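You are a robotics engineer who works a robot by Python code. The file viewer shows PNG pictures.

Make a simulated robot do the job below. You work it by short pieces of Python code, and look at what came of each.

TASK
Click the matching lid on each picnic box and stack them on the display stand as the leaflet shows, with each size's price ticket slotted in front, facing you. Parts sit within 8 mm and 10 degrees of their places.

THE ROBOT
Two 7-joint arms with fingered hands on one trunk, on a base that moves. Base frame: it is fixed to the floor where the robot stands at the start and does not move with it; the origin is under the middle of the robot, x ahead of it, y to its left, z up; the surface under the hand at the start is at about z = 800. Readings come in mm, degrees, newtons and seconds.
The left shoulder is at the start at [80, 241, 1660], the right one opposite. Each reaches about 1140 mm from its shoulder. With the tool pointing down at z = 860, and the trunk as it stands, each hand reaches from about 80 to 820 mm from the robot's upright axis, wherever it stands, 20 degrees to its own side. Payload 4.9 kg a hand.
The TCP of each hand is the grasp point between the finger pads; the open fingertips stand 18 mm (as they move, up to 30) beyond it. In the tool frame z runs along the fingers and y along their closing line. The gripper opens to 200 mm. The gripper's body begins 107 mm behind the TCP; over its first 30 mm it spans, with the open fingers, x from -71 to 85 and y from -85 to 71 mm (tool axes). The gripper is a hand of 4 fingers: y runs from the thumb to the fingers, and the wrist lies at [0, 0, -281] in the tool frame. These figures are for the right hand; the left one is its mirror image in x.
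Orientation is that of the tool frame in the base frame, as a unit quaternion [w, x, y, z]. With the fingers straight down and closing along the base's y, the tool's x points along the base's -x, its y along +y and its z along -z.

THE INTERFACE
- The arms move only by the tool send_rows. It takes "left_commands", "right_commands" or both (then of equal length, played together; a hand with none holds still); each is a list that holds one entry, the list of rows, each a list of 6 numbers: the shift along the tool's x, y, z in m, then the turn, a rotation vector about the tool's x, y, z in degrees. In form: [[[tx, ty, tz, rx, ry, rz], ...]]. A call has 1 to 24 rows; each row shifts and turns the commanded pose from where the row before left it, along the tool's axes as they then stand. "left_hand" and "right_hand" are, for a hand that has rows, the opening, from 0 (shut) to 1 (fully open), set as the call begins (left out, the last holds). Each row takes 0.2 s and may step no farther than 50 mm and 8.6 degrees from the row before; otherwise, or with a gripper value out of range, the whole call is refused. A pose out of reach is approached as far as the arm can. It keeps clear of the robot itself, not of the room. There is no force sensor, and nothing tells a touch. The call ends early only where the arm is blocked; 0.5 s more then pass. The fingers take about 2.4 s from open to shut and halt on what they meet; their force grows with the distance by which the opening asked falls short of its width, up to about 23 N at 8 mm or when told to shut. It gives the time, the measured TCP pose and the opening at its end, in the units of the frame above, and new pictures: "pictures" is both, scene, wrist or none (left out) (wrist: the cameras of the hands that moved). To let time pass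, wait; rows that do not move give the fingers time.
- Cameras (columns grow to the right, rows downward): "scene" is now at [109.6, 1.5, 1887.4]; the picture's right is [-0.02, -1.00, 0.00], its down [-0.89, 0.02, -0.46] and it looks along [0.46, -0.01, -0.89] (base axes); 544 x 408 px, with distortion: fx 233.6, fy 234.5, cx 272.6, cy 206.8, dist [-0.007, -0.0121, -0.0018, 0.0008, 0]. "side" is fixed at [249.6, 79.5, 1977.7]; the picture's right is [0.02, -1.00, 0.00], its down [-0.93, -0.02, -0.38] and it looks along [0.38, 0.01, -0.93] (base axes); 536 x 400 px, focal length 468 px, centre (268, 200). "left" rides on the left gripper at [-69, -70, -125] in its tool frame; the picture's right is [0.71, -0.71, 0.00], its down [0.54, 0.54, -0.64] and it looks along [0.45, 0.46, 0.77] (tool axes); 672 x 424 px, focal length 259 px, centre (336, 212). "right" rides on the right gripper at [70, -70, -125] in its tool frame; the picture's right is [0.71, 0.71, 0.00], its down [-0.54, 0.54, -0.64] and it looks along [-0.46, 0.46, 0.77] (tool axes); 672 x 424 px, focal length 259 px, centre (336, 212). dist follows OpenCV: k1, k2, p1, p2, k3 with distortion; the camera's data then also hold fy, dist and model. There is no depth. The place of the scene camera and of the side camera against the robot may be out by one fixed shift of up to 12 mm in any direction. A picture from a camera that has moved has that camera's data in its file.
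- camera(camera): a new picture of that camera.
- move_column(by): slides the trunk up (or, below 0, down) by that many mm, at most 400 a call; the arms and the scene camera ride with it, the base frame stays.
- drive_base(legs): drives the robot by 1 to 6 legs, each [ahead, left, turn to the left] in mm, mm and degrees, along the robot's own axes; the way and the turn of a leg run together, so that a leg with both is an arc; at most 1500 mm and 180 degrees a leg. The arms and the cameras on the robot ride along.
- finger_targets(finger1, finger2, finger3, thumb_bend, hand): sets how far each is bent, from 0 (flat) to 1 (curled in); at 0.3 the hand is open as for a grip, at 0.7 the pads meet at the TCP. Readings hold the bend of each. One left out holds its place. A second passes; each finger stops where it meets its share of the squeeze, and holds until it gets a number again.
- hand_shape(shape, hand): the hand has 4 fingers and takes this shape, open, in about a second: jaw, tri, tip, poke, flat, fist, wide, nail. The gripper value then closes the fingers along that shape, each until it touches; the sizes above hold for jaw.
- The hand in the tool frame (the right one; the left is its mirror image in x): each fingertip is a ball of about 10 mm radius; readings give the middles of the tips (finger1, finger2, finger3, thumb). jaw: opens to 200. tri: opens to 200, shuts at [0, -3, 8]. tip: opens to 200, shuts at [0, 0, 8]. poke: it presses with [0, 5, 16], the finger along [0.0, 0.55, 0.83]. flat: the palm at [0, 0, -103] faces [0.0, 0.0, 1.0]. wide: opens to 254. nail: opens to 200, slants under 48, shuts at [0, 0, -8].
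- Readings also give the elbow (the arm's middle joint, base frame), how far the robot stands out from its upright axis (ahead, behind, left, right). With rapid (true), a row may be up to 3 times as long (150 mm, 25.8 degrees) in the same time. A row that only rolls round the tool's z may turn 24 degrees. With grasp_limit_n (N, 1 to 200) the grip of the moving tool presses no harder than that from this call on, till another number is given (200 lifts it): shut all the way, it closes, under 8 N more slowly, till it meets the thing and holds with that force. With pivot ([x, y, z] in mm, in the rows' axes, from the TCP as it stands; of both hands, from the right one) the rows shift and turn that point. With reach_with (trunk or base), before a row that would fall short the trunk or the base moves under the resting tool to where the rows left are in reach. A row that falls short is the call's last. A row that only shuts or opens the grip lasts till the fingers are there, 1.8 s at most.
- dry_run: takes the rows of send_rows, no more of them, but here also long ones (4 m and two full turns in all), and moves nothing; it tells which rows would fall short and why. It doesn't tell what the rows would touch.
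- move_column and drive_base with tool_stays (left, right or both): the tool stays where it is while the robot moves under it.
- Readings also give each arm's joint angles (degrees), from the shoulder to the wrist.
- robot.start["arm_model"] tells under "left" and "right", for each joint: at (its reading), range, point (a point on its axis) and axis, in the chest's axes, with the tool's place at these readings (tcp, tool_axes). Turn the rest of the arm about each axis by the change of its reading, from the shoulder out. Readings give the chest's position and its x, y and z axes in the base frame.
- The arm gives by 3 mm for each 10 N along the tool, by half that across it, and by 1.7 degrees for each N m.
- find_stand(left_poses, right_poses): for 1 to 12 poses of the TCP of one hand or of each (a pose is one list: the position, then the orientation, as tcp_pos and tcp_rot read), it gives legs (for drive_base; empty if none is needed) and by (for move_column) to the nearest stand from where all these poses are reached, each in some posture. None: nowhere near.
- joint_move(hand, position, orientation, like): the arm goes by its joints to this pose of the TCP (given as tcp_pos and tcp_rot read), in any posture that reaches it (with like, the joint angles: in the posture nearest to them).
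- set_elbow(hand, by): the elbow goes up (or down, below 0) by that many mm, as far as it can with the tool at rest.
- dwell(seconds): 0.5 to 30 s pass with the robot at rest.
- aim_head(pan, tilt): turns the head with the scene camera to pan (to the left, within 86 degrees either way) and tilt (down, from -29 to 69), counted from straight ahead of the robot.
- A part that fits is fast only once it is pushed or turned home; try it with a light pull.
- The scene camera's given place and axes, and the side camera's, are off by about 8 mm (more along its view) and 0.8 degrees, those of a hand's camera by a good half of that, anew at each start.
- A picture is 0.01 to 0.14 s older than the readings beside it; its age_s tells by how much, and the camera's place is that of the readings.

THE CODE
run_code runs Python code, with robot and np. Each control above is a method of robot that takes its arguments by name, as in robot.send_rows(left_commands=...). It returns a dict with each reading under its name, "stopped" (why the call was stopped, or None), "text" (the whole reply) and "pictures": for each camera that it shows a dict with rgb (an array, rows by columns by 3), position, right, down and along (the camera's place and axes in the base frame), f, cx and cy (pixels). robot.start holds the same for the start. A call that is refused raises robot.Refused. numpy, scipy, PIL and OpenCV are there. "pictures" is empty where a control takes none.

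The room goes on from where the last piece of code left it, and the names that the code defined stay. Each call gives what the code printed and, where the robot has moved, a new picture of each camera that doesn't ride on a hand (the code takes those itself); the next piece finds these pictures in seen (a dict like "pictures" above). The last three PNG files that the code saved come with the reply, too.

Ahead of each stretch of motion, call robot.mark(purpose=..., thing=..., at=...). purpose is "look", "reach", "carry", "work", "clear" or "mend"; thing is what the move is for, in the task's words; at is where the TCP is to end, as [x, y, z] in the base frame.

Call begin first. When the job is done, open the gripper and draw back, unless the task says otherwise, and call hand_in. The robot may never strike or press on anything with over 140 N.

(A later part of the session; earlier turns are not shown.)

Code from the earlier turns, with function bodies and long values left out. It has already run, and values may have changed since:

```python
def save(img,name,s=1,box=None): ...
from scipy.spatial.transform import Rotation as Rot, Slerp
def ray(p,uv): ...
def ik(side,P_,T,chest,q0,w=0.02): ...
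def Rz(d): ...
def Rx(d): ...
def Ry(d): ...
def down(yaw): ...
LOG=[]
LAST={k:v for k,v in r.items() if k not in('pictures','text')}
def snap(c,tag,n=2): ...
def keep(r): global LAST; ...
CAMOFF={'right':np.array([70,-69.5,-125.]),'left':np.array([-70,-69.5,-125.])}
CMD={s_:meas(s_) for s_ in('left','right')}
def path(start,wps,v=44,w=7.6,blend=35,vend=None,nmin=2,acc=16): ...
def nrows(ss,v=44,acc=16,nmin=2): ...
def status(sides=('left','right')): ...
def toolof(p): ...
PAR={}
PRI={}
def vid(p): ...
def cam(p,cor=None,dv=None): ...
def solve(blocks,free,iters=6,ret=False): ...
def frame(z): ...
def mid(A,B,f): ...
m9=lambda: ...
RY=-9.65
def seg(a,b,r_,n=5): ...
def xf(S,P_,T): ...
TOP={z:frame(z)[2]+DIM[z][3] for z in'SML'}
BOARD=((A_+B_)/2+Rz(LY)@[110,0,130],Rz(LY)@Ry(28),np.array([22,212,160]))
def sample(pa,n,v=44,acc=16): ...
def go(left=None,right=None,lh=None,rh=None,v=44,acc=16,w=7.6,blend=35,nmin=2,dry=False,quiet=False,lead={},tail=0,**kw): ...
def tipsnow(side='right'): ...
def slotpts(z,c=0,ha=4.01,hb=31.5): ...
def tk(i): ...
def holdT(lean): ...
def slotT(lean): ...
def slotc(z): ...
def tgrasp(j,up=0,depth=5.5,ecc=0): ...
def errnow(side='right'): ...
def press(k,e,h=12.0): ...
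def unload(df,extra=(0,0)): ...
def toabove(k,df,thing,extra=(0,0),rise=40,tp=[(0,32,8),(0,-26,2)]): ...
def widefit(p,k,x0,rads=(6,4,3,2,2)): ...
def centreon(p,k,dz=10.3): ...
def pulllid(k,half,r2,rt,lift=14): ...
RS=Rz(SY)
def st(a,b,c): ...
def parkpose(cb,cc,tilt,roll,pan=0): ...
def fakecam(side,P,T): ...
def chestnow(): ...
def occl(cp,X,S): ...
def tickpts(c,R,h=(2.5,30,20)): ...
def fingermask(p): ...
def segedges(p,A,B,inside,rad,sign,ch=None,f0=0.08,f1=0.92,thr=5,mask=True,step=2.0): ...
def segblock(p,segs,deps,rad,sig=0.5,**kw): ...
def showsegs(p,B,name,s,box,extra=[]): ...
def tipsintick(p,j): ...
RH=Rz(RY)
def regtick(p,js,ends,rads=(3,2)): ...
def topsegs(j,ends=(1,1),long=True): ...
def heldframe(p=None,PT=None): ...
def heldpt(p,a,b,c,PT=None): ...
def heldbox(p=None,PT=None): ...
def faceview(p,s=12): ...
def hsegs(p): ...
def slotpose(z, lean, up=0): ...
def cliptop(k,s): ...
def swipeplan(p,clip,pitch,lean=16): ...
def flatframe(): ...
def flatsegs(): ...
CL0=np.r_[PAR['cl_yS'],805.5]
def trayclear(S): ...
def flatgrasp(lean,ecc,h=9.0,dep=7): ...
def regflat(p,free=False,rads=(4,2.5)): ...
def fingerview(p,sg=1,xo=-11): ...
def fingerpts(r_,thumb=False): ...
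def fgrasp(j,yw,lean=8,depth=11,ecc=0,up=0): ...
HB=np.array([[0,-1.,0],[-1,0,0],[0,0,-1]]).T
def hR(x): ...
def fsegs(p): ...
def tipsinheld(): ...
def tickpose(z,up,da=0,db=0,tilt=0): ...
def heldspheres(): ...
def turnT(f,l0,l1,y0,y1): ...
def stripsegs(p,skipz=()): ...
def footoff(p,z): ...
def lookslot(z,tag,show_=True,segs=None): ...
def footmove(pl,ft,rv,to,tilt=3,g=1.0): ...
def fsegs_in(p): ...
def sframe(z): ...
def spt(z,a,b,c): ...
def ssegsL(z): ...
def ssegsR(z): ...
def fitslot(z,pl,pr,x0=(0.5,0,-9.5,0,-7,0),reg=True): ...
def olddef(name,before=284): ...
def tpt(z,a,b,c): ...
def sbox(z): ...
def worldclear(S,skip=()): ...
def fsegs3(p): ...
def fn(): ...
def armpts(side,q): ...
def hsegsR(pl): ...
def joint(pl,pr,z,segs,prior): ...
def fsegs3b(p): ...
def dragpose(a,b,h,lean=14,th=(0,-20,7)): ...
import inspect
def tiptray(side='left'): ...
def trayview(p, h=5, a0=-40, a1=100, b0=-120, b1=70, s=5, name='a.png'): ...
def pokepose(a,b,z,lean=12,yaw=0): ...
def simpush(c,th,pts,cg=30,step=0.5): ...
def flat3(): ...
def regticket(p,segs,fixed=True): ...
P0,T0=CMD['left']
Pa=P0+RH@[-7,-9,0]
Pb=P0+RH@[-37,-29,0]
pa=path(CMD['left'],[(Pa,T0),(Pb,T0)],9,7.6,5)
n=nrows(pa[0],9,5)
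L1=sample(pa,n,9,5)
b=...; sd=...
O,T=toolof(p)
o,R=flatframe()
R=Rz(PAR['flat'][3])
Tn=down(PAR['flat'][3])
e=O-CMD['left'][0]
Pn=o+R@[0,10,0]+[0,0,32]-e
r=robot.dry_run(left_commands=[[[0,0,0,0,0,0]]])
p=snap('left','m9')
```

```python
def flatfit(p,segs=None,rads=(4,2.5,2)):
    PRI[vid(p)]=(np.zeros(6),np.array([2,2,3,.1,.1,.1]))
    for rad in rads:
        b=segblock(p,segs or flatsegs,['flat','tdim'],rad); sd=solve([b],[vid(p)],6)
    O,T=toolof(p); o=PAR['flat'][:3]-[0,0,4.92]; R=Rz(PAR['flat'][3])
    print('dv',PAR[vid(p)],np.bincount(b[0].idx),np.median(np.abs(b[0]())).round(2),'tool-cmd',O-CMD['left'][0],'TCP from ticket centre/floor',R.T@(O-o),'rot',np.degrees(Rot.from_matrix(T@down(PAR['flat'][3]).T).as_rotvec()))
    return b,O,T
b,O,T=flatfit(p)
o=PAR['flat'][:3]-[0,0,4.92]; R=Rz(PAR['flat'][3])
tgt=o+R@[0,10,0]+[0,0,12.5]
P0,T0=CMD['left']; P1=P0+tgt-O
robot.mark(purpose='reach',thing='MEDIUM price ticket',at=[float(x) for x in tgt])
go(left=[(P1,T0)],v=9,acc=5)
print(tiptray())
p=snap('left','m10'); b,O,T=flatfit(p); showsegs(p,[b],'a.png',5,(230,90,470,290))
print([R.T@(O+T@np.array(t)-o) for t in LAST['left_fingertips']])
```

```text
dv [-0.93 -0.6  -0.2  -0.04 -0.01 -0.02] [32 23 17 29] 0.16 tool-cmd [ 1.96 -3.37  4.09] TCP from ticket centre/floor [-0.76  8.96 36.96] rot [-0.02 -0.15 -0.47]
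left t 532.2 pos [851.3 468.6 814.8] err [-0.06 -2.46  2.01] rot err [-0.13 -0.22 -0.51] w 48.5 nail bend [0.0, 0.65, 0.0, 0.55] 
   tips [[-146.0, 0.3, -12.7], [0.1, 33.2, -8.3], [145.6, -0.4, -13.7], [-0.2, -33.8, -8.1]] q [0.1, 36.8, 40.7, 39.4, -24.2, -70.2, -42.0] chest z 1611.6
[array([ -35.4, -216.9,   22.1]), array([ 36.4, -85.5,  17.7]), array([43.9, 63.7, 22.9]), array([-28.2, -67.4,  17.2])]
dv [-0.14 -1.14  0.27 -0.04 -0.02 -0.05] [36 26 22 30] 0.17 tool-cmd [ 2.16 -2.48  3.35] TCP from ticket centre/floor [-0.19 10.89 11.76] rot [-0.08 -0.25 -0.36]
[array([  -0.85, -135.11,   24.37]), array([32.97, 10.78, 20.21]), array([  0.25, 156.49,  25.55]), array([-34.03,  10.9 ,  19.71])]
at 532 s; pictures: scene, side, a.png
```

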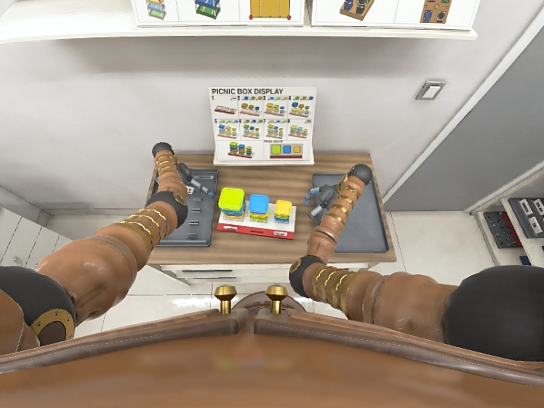

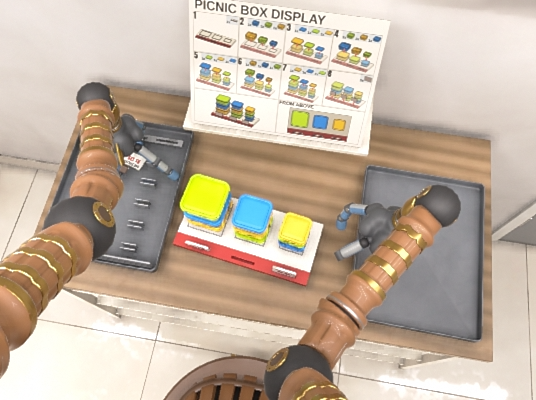

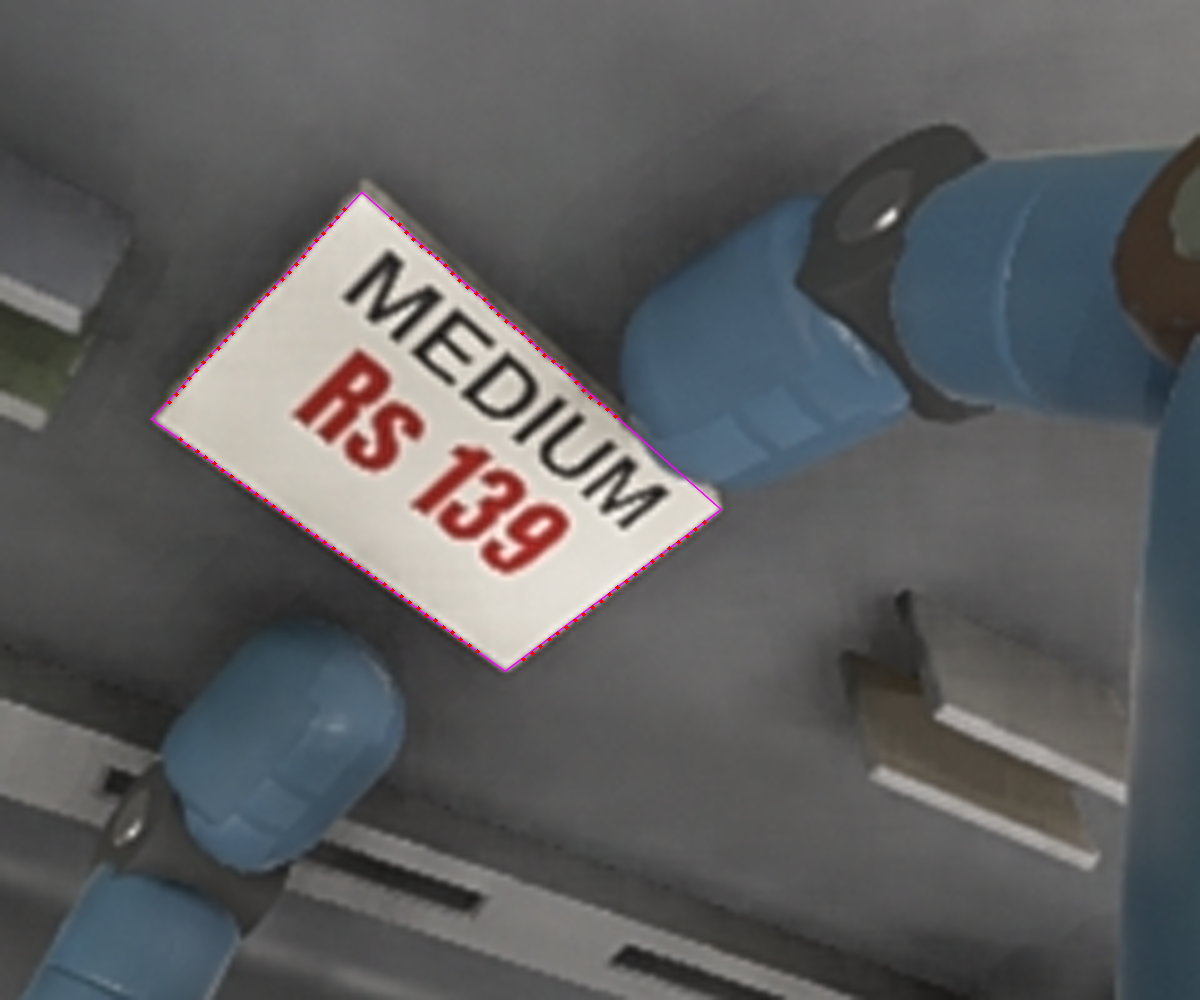

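```python
P0,T0=CMD['left']; P1=P0+R@[0.4,-0.5,0]+[0,0,-11.6]
robot.mark(purpose='reach',thing='MEDIUM price ticket',at=[float(x) for x in O+[0,0,-10.5]])
go(left=[(P1,T0)],v=5,acc=4)
r=keep(robot.send_rows(left_commands=[[[0,0,0,0,0,0]]],left_hand=0.0,grasp_limit_n=5)); status(['left'])
print(tiptray())
p=snap('left','m11'); save(p['rgb'],'a.png',5,(230,90,470,290)); print(tipsnow('left'))
```

```text
left t 533.3 pos [855.6 466.8 805.6] err [ 4.09 -3.64  4.41] rot err [-0.25 -1.11 -0.67] w 48.5 nail bend [0.0, 0.67, 0.0, 0.55] 
   tips [[-146.0, 0.3, -12.7], [-1.7, 31.7, -9.7], [145.6, -0.4, -13.7], [-0.2, -33.8, -8.1]] q [1.5, 37.7, 40.3, 35.8, -24.5, -67.2, -41.7] chest z 1612.2
left t 534.0 pos [854.  467.3 804.1] err [ 2.49 -3.14  2.91] rot err [-0.27 -0.85 -0.51] w 37.1 nail bend [0.0, 0.69, 0.0, 0.58] 
   tips [[-146.0, 0.3, -12.7], [-0.9, 26.5, -9.8], [145.6, -0.4, -13.7], [0.3, -26.9, -8.9]] q [1.5, 37.8, 40.3, 35.6, -24.7, -67.3, -41.6] chest z 1611.1
[array([ -32.7, -217.8,   11. ]), array([ 32.4, -85.4,   8.8]), array([46.7, 62.8, 12.6]), array([-18.6, -69.6,   7.1])]
[[-148.7    1.7  -13.8]
 [  -3.2   29.6  -10.8]
 [ 143.3    3.1  -15.8]
 [  -2.2  -24.9  -10.8]]
at 534 s; pictures: scene, side, a.png
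```

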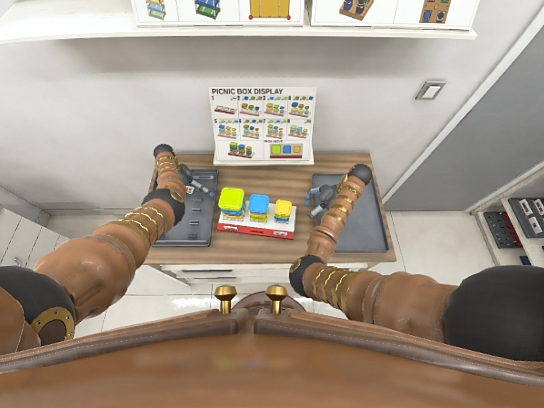

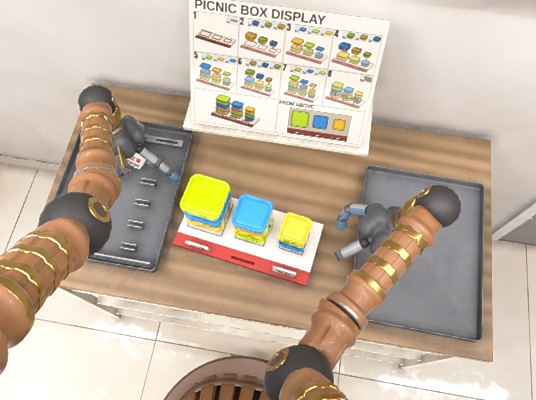

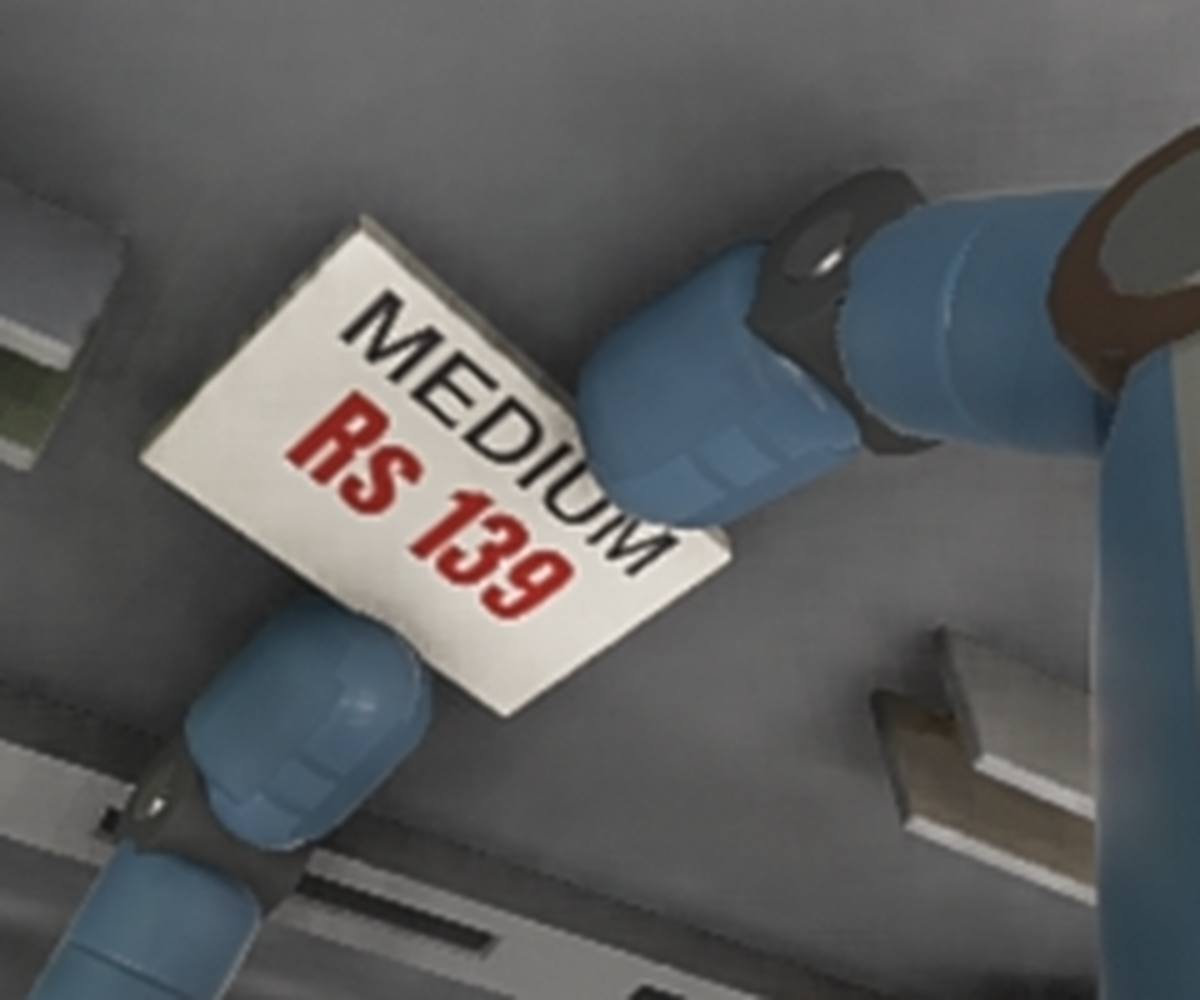

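```python
P0,T0=CMD['left']; P1=P0+[0,0,32]
robot.mark(purpose='carry',thing='MEDIUM price ticket',at=[float(x) for x in P1])
go(left=[(P1,T0)],v=8,acc=8)
p=snap('left','m12'); save(p['rgb'],'a.png',5,(230,90,470,290)); print(tipsnow('left'))
```

```text
left t 535.3 pos [852.8 466.9 836.2] err [ 1.29 -3.54  3.01] rot err [ 0.03 -0.25 -0.36] w 33.7 nail bend [0.2, 0.69, 0.21, 0.58] 
   tips [[-124.6, 0.3, 1.7], [0.5, 26.1, -7.6], [123.1, -0.3, 3.7], [0.4, -27.0, -8.4]] q [-2.1, 35.2, 40.7, 45.7, -22.7, -74.6, -42.6] chest z 1610.3
[[-126.8    1.3    1.2]
 [  -2.7   28.3   -9.8]
 [ 120.1    2.9    1.2]
 [  -2.2  -24.9   -9.8]]
at 535 s; pictures: scene, side, a.png
```

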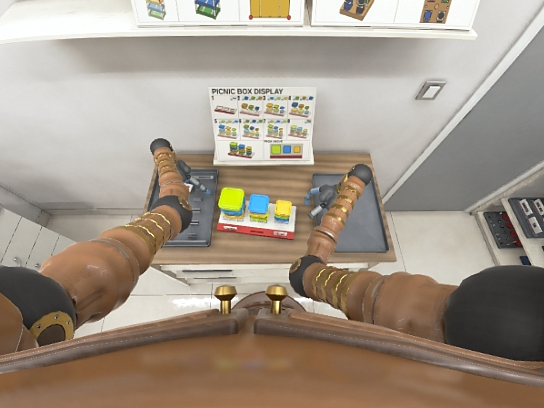

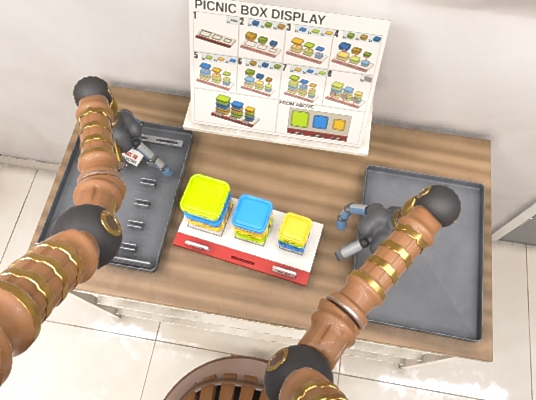

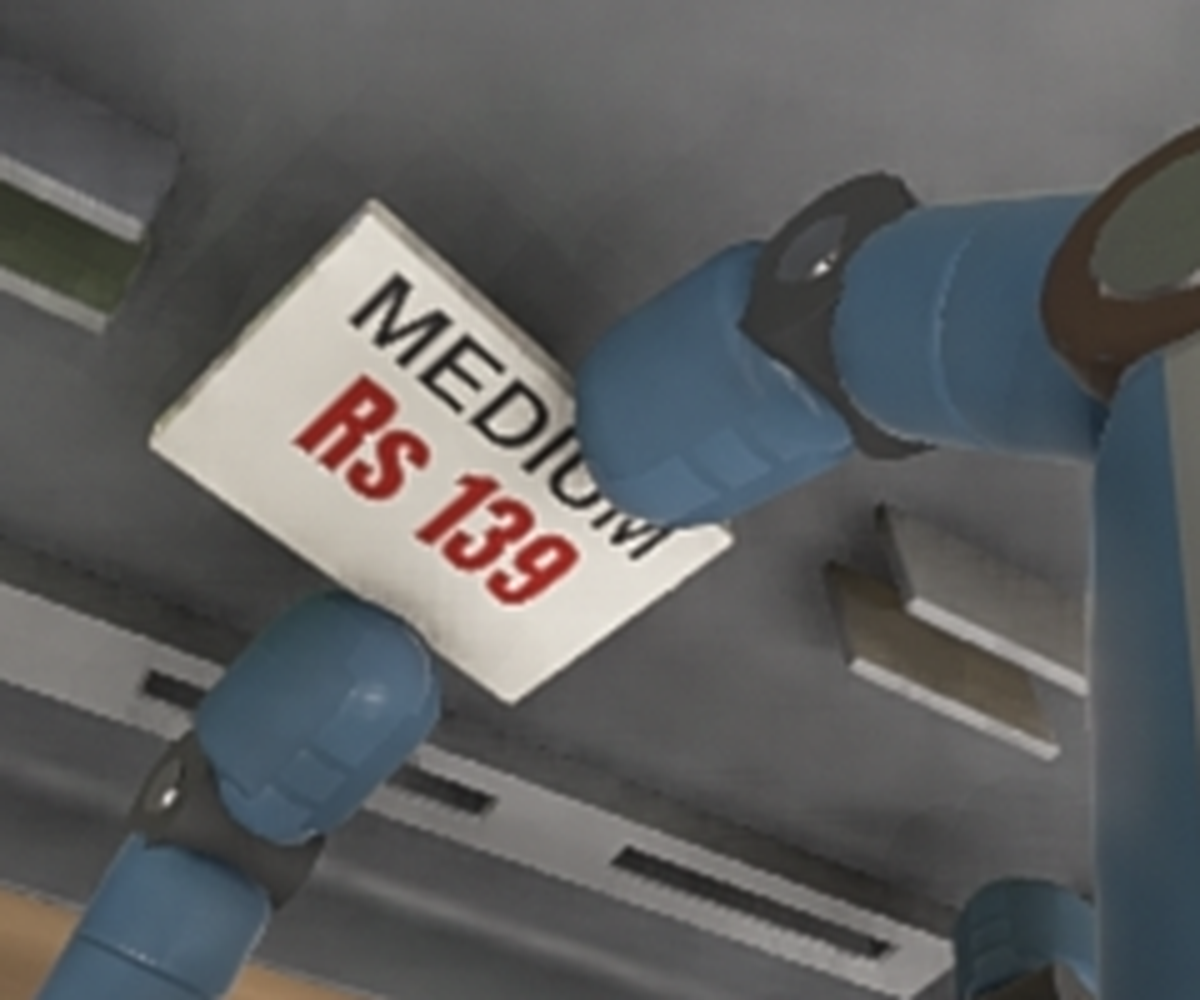

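```python
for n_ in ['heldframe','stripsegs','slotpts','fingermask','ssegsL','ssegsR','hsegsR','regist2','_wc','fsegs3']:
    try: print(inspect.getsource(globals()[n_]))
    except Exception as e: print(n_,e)
print(HB,slotc('L'),slotc('M'),slotc('S'),BOARD)
# ticket frame: columns w (reading direction), u (up), n (print normal); origin at its centre
def tkin(x,B): return x[:3],Rot.from_rotvec(np.radians(x[3:])).as_matrix()@B
NB=np.array([[1.,0,0],[0,-1,0],[0,0,-1]])
def tkpts(o,R,w,u,n):
    t,W,H=PAR['tdim']; return o+R@[w*W,u*H,n*t]
def tkbox(o,R): return np.array([tkpts(o,R,a,b,c) for a in(1,-1) for b in(1,-1) for c in(1,-1)])
def nworld(p=None,PT=None):
    O,T=PT or toolof(p); o,R=tkin(PAR['n'],NB); return O+T@o,T@R
def nsegs(p):
    o,R=nworld(p); f=lambda w,u:tkpts(o,R,w,u,1); c=f(0,0); m=dict(mask=False)
    return [(f(-1,-1),f(0,-1),c,1,m),(f(.75,-1),f(1,-1),c,1,dict(mask=False,step=1)),(f(-1,1),f(.1,1),c,1,m),(f(-1,-1),f(-1,1),c,1,m),(f(1,-1),f(1,1),c,1,m)]
p=[x for x in LOG if x.get('tag')=='m12'][0]
PAR['n']=np.array([-10.5,0,0.,0,0,0]); PRI['n']=(PAR['n'].copy(),np.array([5,5,5,5,5,5.]))
for rad in(4,2,1.5):
    b=segblock(p,lambda:nsegs(p),['n','tdim'],rad); sd=solve([b],['n'],6)
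print(PAR['n'],sd,np.bincount(b[0].idx),np.median(np.abs(b[0]())))
showsegs(p,[b],'a.png',7,(240,110,400,250))
```

```text
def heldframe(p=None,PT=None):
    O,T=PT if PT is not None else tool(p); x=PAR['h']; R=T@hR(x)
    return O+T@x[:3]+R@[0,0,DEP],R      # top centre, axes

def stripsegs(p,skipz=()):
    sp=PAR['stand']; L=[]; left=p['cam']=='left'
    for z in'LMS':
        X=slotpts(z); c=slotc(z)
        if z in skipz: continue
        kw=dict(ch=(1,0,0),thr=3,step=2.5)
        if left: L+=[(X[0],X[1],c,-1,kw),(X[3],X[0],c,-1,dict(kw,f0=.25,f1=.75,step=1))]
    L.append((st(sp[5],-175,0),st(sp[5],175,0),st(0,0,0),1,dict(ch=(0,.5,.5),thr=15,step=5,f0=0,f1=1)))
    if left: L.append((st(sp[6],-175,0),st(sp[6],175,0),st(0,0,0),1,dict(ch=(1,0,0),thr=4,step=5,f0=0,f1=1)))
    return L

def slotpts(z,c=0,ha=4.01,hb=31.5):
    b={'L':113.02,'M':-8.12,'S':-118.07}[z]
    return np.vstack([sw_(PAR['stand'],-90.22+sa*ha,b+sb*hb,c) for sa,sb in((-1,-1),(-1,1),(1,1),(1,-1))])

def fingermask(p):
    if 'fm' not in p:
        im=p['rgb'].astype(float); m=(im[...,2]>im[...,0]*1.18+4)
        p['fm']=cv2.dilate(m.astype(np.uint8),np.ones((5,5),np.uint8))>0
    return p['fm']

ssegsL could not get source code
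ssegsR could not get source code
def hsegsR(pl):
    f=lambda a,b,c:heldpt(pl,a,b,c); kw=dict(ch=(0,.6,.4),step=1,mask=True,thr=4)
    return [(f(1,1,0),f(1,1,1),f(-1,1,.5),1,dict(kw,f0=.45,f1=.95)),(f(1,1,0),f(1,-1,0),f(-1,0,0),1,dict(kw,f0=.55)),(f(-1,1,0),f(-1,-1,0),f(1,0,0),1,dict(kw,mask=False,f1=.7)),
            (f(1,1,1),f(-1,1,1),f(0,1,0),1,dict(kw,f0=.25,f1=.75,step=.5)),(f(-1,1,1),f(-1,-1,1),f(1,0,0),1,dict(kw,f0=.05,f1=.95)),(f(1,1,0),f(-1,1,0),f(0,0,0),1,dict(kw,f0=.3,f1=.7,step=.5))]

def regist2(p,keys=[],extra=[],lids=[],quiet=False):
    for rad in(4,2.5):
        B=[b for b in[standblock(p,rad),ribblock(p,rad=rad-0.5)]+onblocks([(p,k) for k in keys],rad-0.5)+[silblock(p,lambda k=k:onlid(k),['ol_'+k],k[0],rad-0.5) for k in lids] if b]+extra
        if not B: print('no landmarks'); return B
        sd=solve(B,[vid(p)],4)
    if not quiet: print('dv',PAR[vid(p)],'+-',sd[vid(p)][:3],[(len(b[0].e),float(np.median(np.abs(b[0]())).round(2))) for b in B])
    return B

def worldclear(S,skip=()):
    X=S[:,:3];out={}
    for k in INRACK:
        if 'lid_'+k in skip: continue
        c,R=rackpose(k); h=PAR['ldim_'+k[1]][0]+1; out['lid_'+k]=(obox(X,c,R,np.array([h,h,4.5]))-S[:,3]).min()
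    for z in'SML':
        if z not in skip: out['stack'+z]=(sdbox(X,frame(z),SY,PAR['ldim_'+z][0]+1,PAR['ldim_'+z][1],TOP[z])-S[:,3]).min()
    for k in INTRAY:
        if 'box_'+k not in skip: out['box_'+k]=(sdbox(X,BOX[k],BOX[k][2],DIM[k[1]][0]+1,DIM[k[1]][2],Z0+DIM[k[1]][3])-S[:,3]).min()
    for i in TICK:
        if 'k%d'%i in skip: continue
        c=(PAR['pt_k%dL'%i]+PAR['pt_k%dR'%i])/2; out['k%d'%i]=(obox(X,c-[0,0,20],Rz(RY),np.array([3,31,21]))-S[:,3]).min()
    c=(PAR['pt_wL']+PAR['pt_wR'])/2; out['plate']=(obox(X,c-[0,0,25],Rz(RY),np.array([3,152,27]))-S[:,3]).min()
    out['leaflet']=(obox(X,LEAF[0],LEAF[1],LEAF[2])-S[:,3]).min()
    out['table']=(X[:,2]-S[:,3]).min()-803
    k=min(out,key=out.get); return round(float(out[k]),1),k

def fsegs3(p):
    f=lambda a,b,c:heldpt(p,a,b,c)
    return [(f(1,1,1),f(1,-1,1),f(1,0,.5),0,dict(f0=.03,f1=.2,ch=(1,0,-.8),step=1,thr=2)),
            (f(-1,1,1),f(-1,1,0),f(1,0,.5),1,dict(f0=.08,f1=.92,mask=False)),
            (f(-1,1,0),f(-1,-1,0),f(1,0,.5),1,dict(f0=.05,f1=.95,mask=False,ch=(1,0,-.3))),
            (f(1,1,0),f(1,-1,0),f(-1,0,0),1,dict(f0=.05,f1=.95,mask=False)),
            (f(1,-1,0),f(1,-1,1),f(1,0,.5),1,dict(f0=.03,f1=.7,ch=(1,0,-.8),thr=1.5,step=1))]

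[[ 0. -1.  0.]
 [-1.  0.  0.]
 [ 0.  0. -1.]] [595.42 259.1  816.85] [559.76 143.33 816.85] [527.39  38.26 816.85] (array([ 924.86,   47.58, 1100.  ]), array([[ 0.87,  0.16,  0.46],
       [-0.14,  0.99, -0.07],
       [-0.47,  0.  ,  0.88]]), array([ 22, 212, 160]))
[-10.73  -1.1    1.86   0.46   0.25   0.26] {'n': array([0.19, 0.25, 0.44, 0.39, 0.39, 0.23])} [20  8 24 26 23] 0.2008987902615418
at 535 s; pictures: a.png
```

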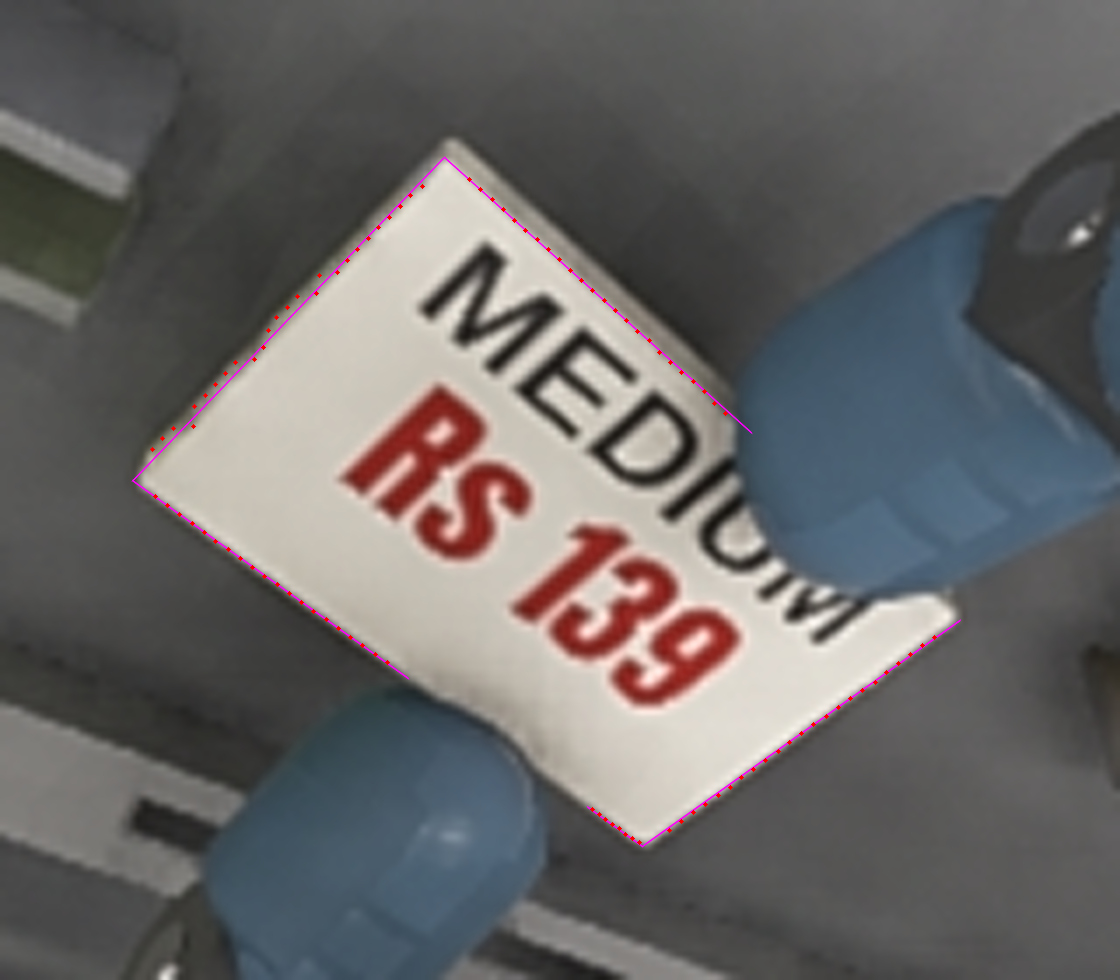

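```python
def topl(p,u,x0):
    O,T=toolof(p); c=cam(p); d=T.T@ray(c,np.array([u],float))[0]; o=T.T@(c['position']-O); return o+d*(x0-o[0])/d[0]
print(topl(p,(393,139),-11),topl(p,(464,134),-13),topl(p,(230+165/5,90+790/5),-11))
pm=[x for x in LOG if x.get('tag')=='m0'][0]
print(topl(pm,(733/2,320/2),-11),topl(pm,(848/2,327/2),-13),pm['r']['left_fingertips'])
for x in LOG[-75:-16]:
    if x['cam']=='left': print(x['tag'],x['r']['left_fingertips'][1],x['r']['left_fingertips'][3],x['r']['left_bend'])
print(TOP,frame('M'),PAR['ldim_M'],RS.T@(np.r_[frame('M')[:2],816.85]-slotc('M')))
```

```text
[-11.   -53.37 -12.69] [-13.   -76.26 -47.62] [-11.    52.68 -13.91]
[-11.   -37.02 -11.8 ] [-13.   -61.13 -47.82] [[-34.7, -0.3, -37.7], [-0.4, 16.6, 7.8], [34.2, -0.2, -39.1], [0.2, -16.9, 5.8]]
over k1 [-0.6, 19.9, 8.6] [-0.1, -23.9, 6.4] [0.75, 0.66, 0.75, 0.63]
over k1 open [0.4, 48.4, 8.6] [0.5, -40.9, 6.4] [0.75, 0.54, 0.75, 0.56]
round k1 [0.4, 48.4, 8.6] [-1.2, -40.1, 6.1] [0.75, 0.54, 0.75, 0.56]
pinched k1 [-1.4, 40.1, 9.4] [0.6, -34.6, 4.8] [0.75, 0.58, 0.75, 0.59]
k1 lifted [-1.0, 39.4, 7.7] [0.1, -36.1, 4.0] [0.75, 0.58, 0.75, 0.59]
k1 tipped [0.6, 37.8, 8.0] [0.8, -29.3, 1.0] [0.75, 0.59, 0.75, 0.6]
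over flat [-0.6, 17.8, 8.5] [-0.7, -77.5, 9.2] [0.75, 0.67, 0.75, 0.43]
round flat [-1.0, 16.4, 6.3] [0.3, -76.5, 7.7] [0.75, 0.68, 0.75, 0.45]
pinched flat [1.8, 12.2, 8.2] [-0.4, -70.7, 8.5] [0.75, 0.69, 0.75, 0.46]
pinched flat b [1.8, 12.2, 8.2] [-0.4, -70.7, 8.5] [0.75, 0.69, 0.75, 0.46]
pinched flat 2 [0.1, 7.6, 7.5] [-0.2, -60.6, 7.1] [0.75, 0.71, 0.75, 0.49]
lift flat [-0.1, 7.5, 6.9] [0.5, -62.7, 7.9] [0.75, 0.71, 0.75, 0.49]
over flat again [-0.1, 7.5, 6.9] [0.5, -62.7, 7.9] [0.75, 0.71, 0.75, 0.49]
over k2 [-0.2, 22.6, 7.7] [0.1, -22.0, 6.9] [0.75, 0.65, 0.75, 0.66]
round k2 [-0.2, 22.6, 7.7] [-0.1, -19.4, 5.7] [0.75, 0.65, 0.75, 0.65]
pinched k2 [-0.5, 11.7, 10.0] [0.1, -9.0, 4.5] [0.75, 0.68, 0.75, 0.69]
k2 lifted [1.1, 13.0, 9.6] [-0.7, -3.9, 1.4] [0.75, 0.67, 0.75, 0.77]
over slot L [1.9, 13.2, 11.2] [-0.5, -3.8, 1.3] [0.75, 0.67, 0.75, 0.77]
at slot L [1.9, 13.2, 11.2] [-0.5, -3.8, 1.3] [0.75, 0.67, 0.75, 0.77]
in slot L [0.9, 13.4, 10.9] [-0.5, -3.8, 1.3] [0.75, 0.67, 0.75, 0.77]
home L [0.9, 13.4, 10.9] [-0.7, -3.4, 1.2] [0.75, 0.67, 0.75, 0.78]
L free [0.0, 17.7, 9.3] [0.6, -23.2, 8.0] [0.75, 0.67, 0.75, 0.65]
L clear [-0.7, 16.7, 8.4] [-0.1, -16.9, 6.2] [0.75, 0.67, 0.75, 0.67]
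over k3 [-0.7, 16.7, 8.4] [-0.1, -16.9, 6.2] [0.75, 0.67, 0.75, 0.67]
round k3 [-0.7, 16.7, 8.4] [-0.1, -16.9, 6.2] [0.75, 0.67, 0.75, 0.67]
pinched k3 [0.0, 11.6, 9.0] [-0.1, -8.2, 4.7] [0.75, 0.69, 0.75, 0.69]
k3 lifted [0.2, 12.0, 9.2] [-0.2, -7.5, 3.8] [0.75, 0.69, 0.75, 0.75]
over slot S [0.2, 12.0, 9.2] [-0.2, -7.5, 3.8] [0.75, 0.69, 0.75, 0.76]
at slot S [0.2, 12.0, 9.2] [-0.2, -7.5, 3.8] [0.75, 0.69, 0.75, 0.76]
in slot S [0.2, 12.0, 9.2] [0.3, -7.3, 2.6] [0.75, 0.69, 0.75, 0.76]
S free [1.4, 15.6, 7.4] [0.2, -22.5, 7.2] [0.75, 0.68, 0.75, 0.65]
over flat 3 [-0.4, 16.6, 7.8] [0.2, -16.9, 5.8] [0.75, 0.67, 0.75, 0.67]
{'S': np.float64(925.3492271113466), 'M': np.float64(937.4425826339991), 'L': np.float64(949.0073431449825)} [645.98 116.77 816.85] [40.96 15.67] [90.22  0.   -0.  ]
at 535 s; pictures: none, as the robot has not moved
```

```python
def chain(J,axis,sg,R=(10.5,12,12.5),n=7):
    out=[]
    for (a,b),r_ in zip(zip(J[:-1],J[1:]),R):
        L=np.linspace(a,b,n); X=np.zeros((n,4)); X[:,axis]=sg*L[:,0]; X[:,2]=L[:,1]; X[:,3]=r_; out.append(X)
    return np.vstack(out)
def bodysph(side):
    S=[[48*np.cos(t),48*np.sin(t),-130,27] for t in np.radians(np.arange(0,360,45))]; c=CAMOFF[side]
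    return np.vstack([S,seg([0,0,-150],[0,0,-290],50,6),seg(c+[0,0,-8],c*[0.5,0.5,1]+[0,0,-55],18,4)])
def nailsph(r=26.5,side=124):
    J=[[r,-8],[r+26.5,-13],[76+(r-26.5)*.6,-48],[57,-115]]
    K=[[124,2],[128,-24],[103,-57],[57,-115]] if side<135 else [[146,-13],[136,-37],[110,-66],[57,-115]]
    return np.vstack([chain(J,1,1),chain(J,1,-1),chain(K,0,1),chain(K,0,-1),bodysph('left')])
def rightsph(r2,rt,flat=True):
    F=lambda r:[[r,8],[r+20,-12],[np.interp(r,[7,17,52,110],[56,61,85,94]),-47],[57,-115]]
    TU=[[35,-39],[58,-26],[93,-55],[57,-115]]; FL=[[146,-13],[136,-37],[110,-66],[57,-115]]
    return np.vstack([chain(F(r2),1,1),chain(F(rt),1,-1),chain(TU,0,1,(12,12,12.5)),chain(FL if flat else TU,0,-1,(12,12,12.5)),bodysph('right')])
def gap(a,b):
    D=np.linalg.norm(a[:,None,:3]-b[None,:,:3],axis=2)-a[:,None,3]-b[None,:,3]; i=np.unravel_index(D.argmin(),D.shape); return round(float(D.min()),1),(int(i[0]),int(i[1]))
RB=np.array([[-1.,0,0],[0,0,-1],[0,-1,0]])       # right tool axes (columns) in ticket axes (w,u,n)
def rgrasp(o,R,w=-18.5,u=9,tau=12,phi=8,back=0):
    T=R@Rz(phi)@Rx(tau)@RB; return o+R@[w,u,0]-T@[0,0,8+back],T
o,Rn=tkin(PAR['n'],NB)
for tau,phi,fl in((0,8,True),(12,8,True),(20,8,True),(12,12,True),(-12,18,False),(-15,20,False)):
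    print(tau,phi,fl,[gap(nailsph(),xf(rightsph(20,20,fl),*rgrasp(o,Rn,tau=tau,phi=phi,back=bk))) for bk in(0,15,30,50)], (Rn.T@rgrasp(o,Rn,tau=tau,phi=phi)[1])[:,2])
# insertion clearance
def slotframe(up,tilt=0,da=0,db=0):
    R=RS@Ry(-tilt)@np.array([[0,0,-1],[-1,0,0],[0,1,0.]]); return slotc('M')+RS@[da,db,up]+R[:,1]*20,R
def parts(S):
    return {'stackM':worldclear(S,('L','S','tL','tS')),'others':worldclear(S,('M',)),'stand':round(float((S[:,2]-S[:,3]).min()-816.85),1)}
for tau in(15,20,25,30):
  for phi,fl in((8,True),(18,False)):
    o2,R2=slotframe(-11.4,3); print(tau,phi,parts(xf(rightsph(11,11,fl),*rgrasp(o2,R2,tau=tau,phi=phi))),parts(xf(rightsph(17,20,fl),*rgrasp(o2,R2,tau=tau,phi=phi))))
```

```text
0 8 True [(13.0, (36, 35)), (12.0, (21, 21)), (13.2, (24, 21)), (13.6, (29, 21))] [ 0.14 -0.99 -0.  ]
12 8 True [(12.6, (37, 36)), (12.6, (37, 35)), (13.2, (37, 32)), (13.6, (30, 21))] [ 0.14 -0.97 -0.21]
20 8 True [(12.0, (38, 37)), (12.2, (38, 36)), (12.5, (38, 33)), (13.1, (37, 29))] [ 0.13 -0.93 -0.34]
12 12 True [(15.4, (21, 21)), (13.5, (21, 21)), (16.3, (23, 21)), (16.7, (30, 21))] [ 0.2  -0.96 -0.21]
-12 18 False [(0.7, (28, 66)), (9.6, (28, 68)), (18.5, (28, 21)), (23.9, (28, 21))] [ 0.3  -0.93  0.21]
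-15 20 False [(2.5, (28, 67)), (11.6, (28, 68)), (19.8, (28, 21)), (26.1, (28, 21))] [ 0.33 -0.91  0.26]
15 8 {'stackM': (-0.9, 'stackM'), 'others': (4.0, 'tL'), 'stand': 3.7} {'stackM': (-3.7, 'stackM'), 'others': (4.0, 'tL'), 'stand': 0.9}
15 18 {'stackM': (2.0, 'stackM'), 'others': (-5.0, 'tL'), 'stand': 3.8} {'stackM': (-0.4, 'stackM'), 'others': (-5.0, 'tL'), 'stand': 1.1}
20 8 {'stackM': (5.4, 'stackM'), 'others': (4.6, 'tL'), 'stand': 2.8} {'stackM': (2.7, 'stackM'), 'others': (4.6, 'tL'), 'stand': -0.7}
20 18 {'stackM': (8.1, 'stackM'), 'others': (-2.3, 'tL'), 'stand': 2.9} {'stackM': (5.7, 'stackM'), 'others': (-2.3, 'tL'), 'stand': -0.4}
25 8 {'stackM': (11.9, 'stackM'), 'others': (5.5, 'tL'), 'stand': 1.9} {'stackM': (9.3, 'stackM'), 'others': (5.5, 'tL'), 'stand': -2.2}
25 18 {'stackM': (14.5, 'stackM'), 'others': (0.6, 'tL'), 'stand': 2.1} {'stackM': (11.9, 'table'), 'others': (0.6, 'tL'), 'stand': -1.9}
30 8 {'stackM': (15.0, 'table'), 'others': (6.6, 'tL'), 'stand': 1.1} {'stackM': (10.1, 'table'), 'others': (6.6, 'tL'), 'stand': -3.7}
30 18 {'stackM': (15.2, 'table'), 'others': (3.0, 'tL'), 'stand': 1.3} {'stackM': (10.5, 'table'), 'others': (3.0, 'tL'), 'stand': -3.3}
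at 535 s; pictures: none, as the robot has not moved
```

```python
CH=chestnow(); qL=np.array(LAST['left_joint angles']); qR=np.array(LAST['right_joint angles'])
ang=lambda A,B:np.degrees(Rot.from_matrix(A.T@B).magnitude())
on,Rn=tkin(PAR['n'],NB)
def leftfor(o,R): T=R@Rn.T; return o-T@on,T
o2,R2=slotframe(15,3); PI,TI=rgrasp(o2,R2,tau=22,phi=8)
print(ik('right',PI,TI,CH,qR))
SL=nailsph(); SR=rightsph(20,20)
rng=np.random.default_rng(0); res=[]
oL,RL=nworld(PT=CMD['left'])
for i in range(6000):
    yaw=rng.uniform(0,100); tl=rng.uniform(0,60); az=rng.uniform(-90,30)
    ax=Rz(az)@[0,-1.,0]; T=Rot.from_rotvec(ax*np.radians(tl)).as_matrix()@down(yaw); R=T@Rn
    o=np.array([rng.uniform(560,800),rng.uniform(120,460),rng.uniform(900,1100)])
    PL,TL=leftfor(o,R); PR,TR=rgrasp(o,R,tau=14,phi=9)
    dl=np.linalg.norm(PL-TL[:,2]*211-[80,241,1611]); dr=np.linalg.norm(PR-TR[:,2]*211-[80,-241,1611])
    if dr>900 or dl>900: continue
    cost=1.5*max(ang(TL,CMD['left'][1]),np.linalg.norm(PL-CMD['left'][0])/5.8)+max(ang(TR,CMD['right'][1]),np.linalg.norm(PR-CMD['right'][0])/5.8)+max(ang(TR,TI),np.linalg.norm(PR-PI)/5.8)+(o[2]-900)*0.15
    res.append((cost,o,R,yaw,tl,az,dl,dr))
res.sort(key=lambda x:x[0]); k=0
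for c_,o,R,yaw,tl,az,dl,dr in res:
    PL,TL=leftfor(o,R); PR,TR=rgrasp(o,R,tau=14,phi=9)
    cl=worldclear(xf(SL,PL,TL)); cr=min(worldclear(xf(SR,PR,TR)),worldclear(xf(SR,PR-TR[:,2]*60,TR)))
    if cl[0]<30 or cr[0]<25: continue
    ql,el=ik('left',PL,TL,CH,qL); qr,er=ik('right',PR,TR,CH,qR)
    if el>1 or er>1: continue
    print(round(c_),o.round(),round(yaw),round(tl),round(az),cl,cr,'rots',round(ang(TL,CMD['left'][1])),round(ang(TR,CMD['right'][1])),round(ang(TR,TI)),ql.round(),qr.round()); k+=1
    if k>14: break
```

```text
(array([-103.88,    2.96,   55.48,   87.84,  -27.73,  -82.11,   56.42]), np.float64(0.03503968267034301))
355 [581. 401. 932.] 79 51 -52 (38.6, 'table') (41.7, 'stackL') rots 113 99 82 [ -21.   57.  142.  105.  -19. -108.  -29.] [-82.  78. 141.  90. -17. -58.   2.]
357 [594. 249. 979.] 98 57 -39 (47.4, 'stackL') (29.6, 'stackL') rots 130 82 67 [ 31. -32. -11. 116.  47. -54.  65.] [-87.  61. 117. 101. -21. -87.  10.]
357 [585. 452. 924.] 65 46 -60 (30.4, 'table') (62.1, 'table') rots 99 111 94 [ 15. -12.  26.  99.  52. -90.  33.] [-85.  77. 146.  85.  -2. -51.   2.]
357 [569. 241. 990.] 67 59 -49 (53.6, 'stackL') (54.4, 'stackL') rots 106 100 85 [ 21. -31.  -2. 115.  57. -60.  38.] [-81.  77. 146. 113.   3. -80. -17.]
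358 [578. 307. 938.] 51 49 -64 (32.0, 'table') (43.8, 'stackL') rots 88 119 101 [ 12. -19.  12. 106.  52. -79.  31.] [-92.  70. 146. 101.  19. -63.   3.]
359 [718. 372. 993.] 72 58 -54 (68.2, 'plate') (54.0, 'stackL') rots 109 100 81 [ -28.   55.  127.   97.   -8. -110.  -12.] [-87.  64. 115.  85. -14. -58.  29.]
360 [566. 192. 981.] 70 56 -58 (40.9, 'stackL') (51.9, 'stackM') rots 106 104 84 [ 16. -27.  -5. 114.  50. -64.  53.] [-73.  80. 145. 114. -11. -78. -13.]
361 [684. 365. 965.] 67 56 -67 (32.6, 'plate') (29.6, 'stackL') rots 104 110 86 [ -1.  -3.  34.  92.  57. -90.  43.] [-85.  73. 126.  87. -21. -49.  28.]
362 [591. 412. 953.] 71 47 -30 (36.6, 'plate') (36.4, 'stackL') rots 104 100 97 [ 24. -27.   8. 115.  44. -61.  38.] [-77.  70. 146.  86.   1. -79. -13.]
362 [589. 411. 980.] 58 50 -57 (50.1, 'plate') (74.4, 'stackL') rots 95 112 96 [ 16. -16.  22. 109.  56. -88.  32.] [-89.  80. 146.  97.   9. -57.  -4.]
362 [571. 427. 938.] 67 41 -36 (38.2, 'table') (56.6, 'table') rots 99 107 101 [ 24. -25.  11. 114.  42. -71.  36.] [-82.  69. 146.  85.   7. -76.  -4.]
363 [585. 327. 988.] 97 57 -50 (89.5, 'stackL') (51.7, 'stackL') rots 129 89 67 [ 24. -26.   6. 114.  58. -72.  66.] [-100.   39.   92.   97.  -10.  -88.   56.]
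363 [566. 218. 971.] 46 49 -48 (39.0, 'stackL') (43.6, 'stackM') rots 85 117 108 [ 14. -29.  -5. 117.  39. -59.  33.] [-101.   55.  146.  104.   42.  -79.    9.]
363 [583. 402. 960.] 60 43 -46 (50.6, 'plate') (55.4, 'stackL') rots 94 112 102 [ 19. -22.  14. 114.  45. -77.  35.] [-86.  72. 146.  93.  11. -71.  -2.]
363 [ 649.  207. 1028.] 94 58 -42 (35.3, 'stackL') (68.7, 'stackM') rots 128 85 68 [ 18. -24. -10. 117.  41. -53.  80.] [-81.  61. 110. 102. -22. -91.  14.]
at 535 s; pictures: none, as the robot has not moved
```

```python
def hopose(o,yaw,tl,az):
    ax=Rz(az)@[0,-1.,0]; T=Rot.from_rotvec(ax*np.radians(tl)).as_matrix()@down(yaw); return np.array(o,float),T@Rn
def trace(side,W,q,start=None):
    pa=path(start or CMD[side],W); n=nrows(pa[0]); out=[]
    for P_,T in sample(pa,n):
        q,e=ik(side,P_,T,CH,q); out.append(np.r_[q,e])
    out=np.array(out); return out
for o_,yaw,tl,az in (((660,340,1000),75,52,-50),((680,300,1030),80,52,-48),((640,340,990),85,50,-45),((680,340,1000),70,45,-50)):
    o,R=hopose(o_,yaw,tl,az); PL,TL=leftfor(o,R); PR,TR=rgrasp(o,R,tau=14,phi=9)
    WL=[(CMD['left'][0]+[-15,-8,70],CMD['left'][1]),(PL,TL)]
    WR=[(np.array([560,0,1050.]),mid(CMD['right'][1],TR,.4)),(PR-TR[:,2]*60,TR)]
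    print(o_,'zL',TL[:,2],'zR',TR[:,2],'rots',round(ang(TL,CMD['left'][1])),round(ang(TR,CMD['right'][1])),round(ang(TR,TI)),worldclear(xf(SL,PL,TL)),worldclear(xf(SR,PR,TR)))
    go(left=WL,dry=True); go(right=WR+[(PR,TR),(PI+[-20,0,90],TI),(PI,TI)],dry=True)
    print(trace('left',WL,qL)[-1].round(),trace('right',WR+[(PR,TR)],qR)[-1].round(),trace('right',WR+[(PR,TR),(PI+[-20,0,90],TI),(PI,TI)],qR)[-1].round())
```

```text
(660, 340, 1000) zL [ 0.51 -0.6  -0.62] zR [ 0.4   0.62 -0.68] rots 109 100 84 (54.4, 'plate') (50.2, 'stackL')
18 rows: in reach
30 rows: in reach
[ -63.   38.  130.  110.   20. -103.   17.    0.] [-73.  83. 139.  95. -21. -65.  -3.   0.] [-97.  65. 132.  88. -71. -26.   4.   0.]
(680, 300, 1030) zL [ 0.53 -0.59 -0.62] zR [ 0.33  0.62 -0.71] rots 114 97 81 (59.6, 'stackL') (65.3, 'stackL')
19 rows: in reach
29 rows: in reach
[ -67.   43.  128.  114.   18. -100.   25.    0.] [-72.  82. 131.  96. -28. -72.   3.   0.] [-102.   60.  127.   88.  -69.  -33.    9.    0.]
(640, 340, 990) zL [ 0.54 -0.54 -0.64] zR [ 0.25  0.65 -0.72] rots 117 94 80 (59.8, 'plate') (39.5, 'stackL')
19 rows: in reach
29 rows: in reach
[-66.  42. 136. 114.  19. -99.  21.   0.] [-74.  79. 134.  92. -29. -71.   2.   0.] [-102.   60.  127.   88.  -69.  -33.    9.    0.]
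(680, 340, 1000) zL [ 0.45 -0.54 -0.71] zR [ 0.42  0.68 -0.61] rots 103 106 93 (59.7, 'stackL') (42.9, 'stackL')
17 rows: in reach
32 rows: in reach
[-67.  34. 124. 111.  17. -99.  22.   0.] [-65.  84. 144.  92. -21. -68.  -5.   0.] [-93.  68. 136.  88. -73. -21.   0.   0.]
at 535 s; pictures: scene, side
```

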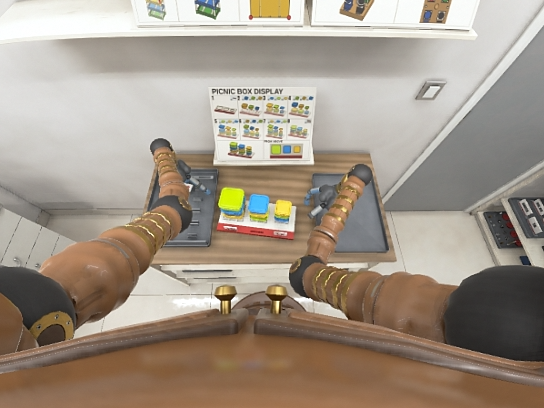

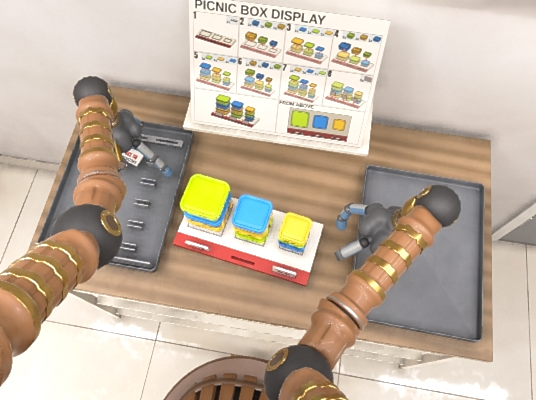

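```python
def check2(SS,left=None,right=None,v=44,acc=16,w=7.6,blend=35,skip={}):
    W={s_:x for s_,x in(('left',left),('right',right)) if x is not None}
    PA={s_:path(CMD[s_],x,v,w,blend) for s_,x in W.items()}; n=max(nrows(pa[0],v,acc) for pa in PA.values())
    PS={s_:[CMD[s_]]+(sample(PA[s_],n,v,acc) if s_ in W else [CMD[s_]]*n) for s_ in CMD}; res={}
    def upd(k,val,i):
        if k not in res or val[0]<res[k][0]: res[k]=(val[0],val[1],round(i,1))
    for i in range(n):
        for f in(0.5,1):
            X={}
            for s_ in PS:
                X[s_]=xf(SS[s_],PS[s_][i][0]*(1-f)+PS[s_][i+1][0]*f,mid(PS[s_][i][1],PS[s_][i+1][1],f))
                if s_ in W: upd(s_,worldclear(X[s_],skip.get(s_,())),i+f)
            upd('hands',gap(X['left'],X['right']),i+f)
    print(n,'rows',res); return min(x[0] for x in res.values())
oH,RHO=hopose((670,380,990),78,50,-48); PLH,TLH=leftfor(oH,RHO); PRH,TRH=rgrasp(oH,RHO,tau=14,phi=9)
WL=[(CMD['left'][0]+[-22,-4,75],mid(CMD['left'][1],TLH,0.1)),(PLH,TLH)]
WR=[(np.array([575,-40,1040.]),mid(CMD['right'][1],TRH,.3)),(np.array([605,200,1085.]),mid(CMD['right'][1],TRH,.82)),(PRH-TRH[:,2]*55,TRH)]
print(PRH-TRH[:,2]*55, worldclear(xf(rightsph(57,60),*CMD['right'])))
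check2({'left':SL,'right':SR},WL,WR,v=38,acc=10,w=6.5,skip={'left':('plate',)})
check2({'left':SL,'right':SR},WL,WR,v=38,acc=10,w=6.5)
go(left=WL,right=WR,v=38,acc=10,w=6.5,dry=True)
print(PAR['pt_wL'],PAR['pt_wR'])
```

```text
[ 659.63  332.07 1048.55] (47.2, 'table')
21 rows {'left': (21.6, 'table', 0.5), 'right': (49.9, 'table', 0.5), 'hands': (12.7, (31, 21), 20)}
21 rows {'left': (21.6, 'table', 0.5), 'right': (49.9, 'table', 0.5), 'hands': (12.7, (31, 21), 20)}
21 rows: in reach
[590.8  664.67 852.14] [540.26 370.54 851.75]
at 535 s; pictures: scene, side
```

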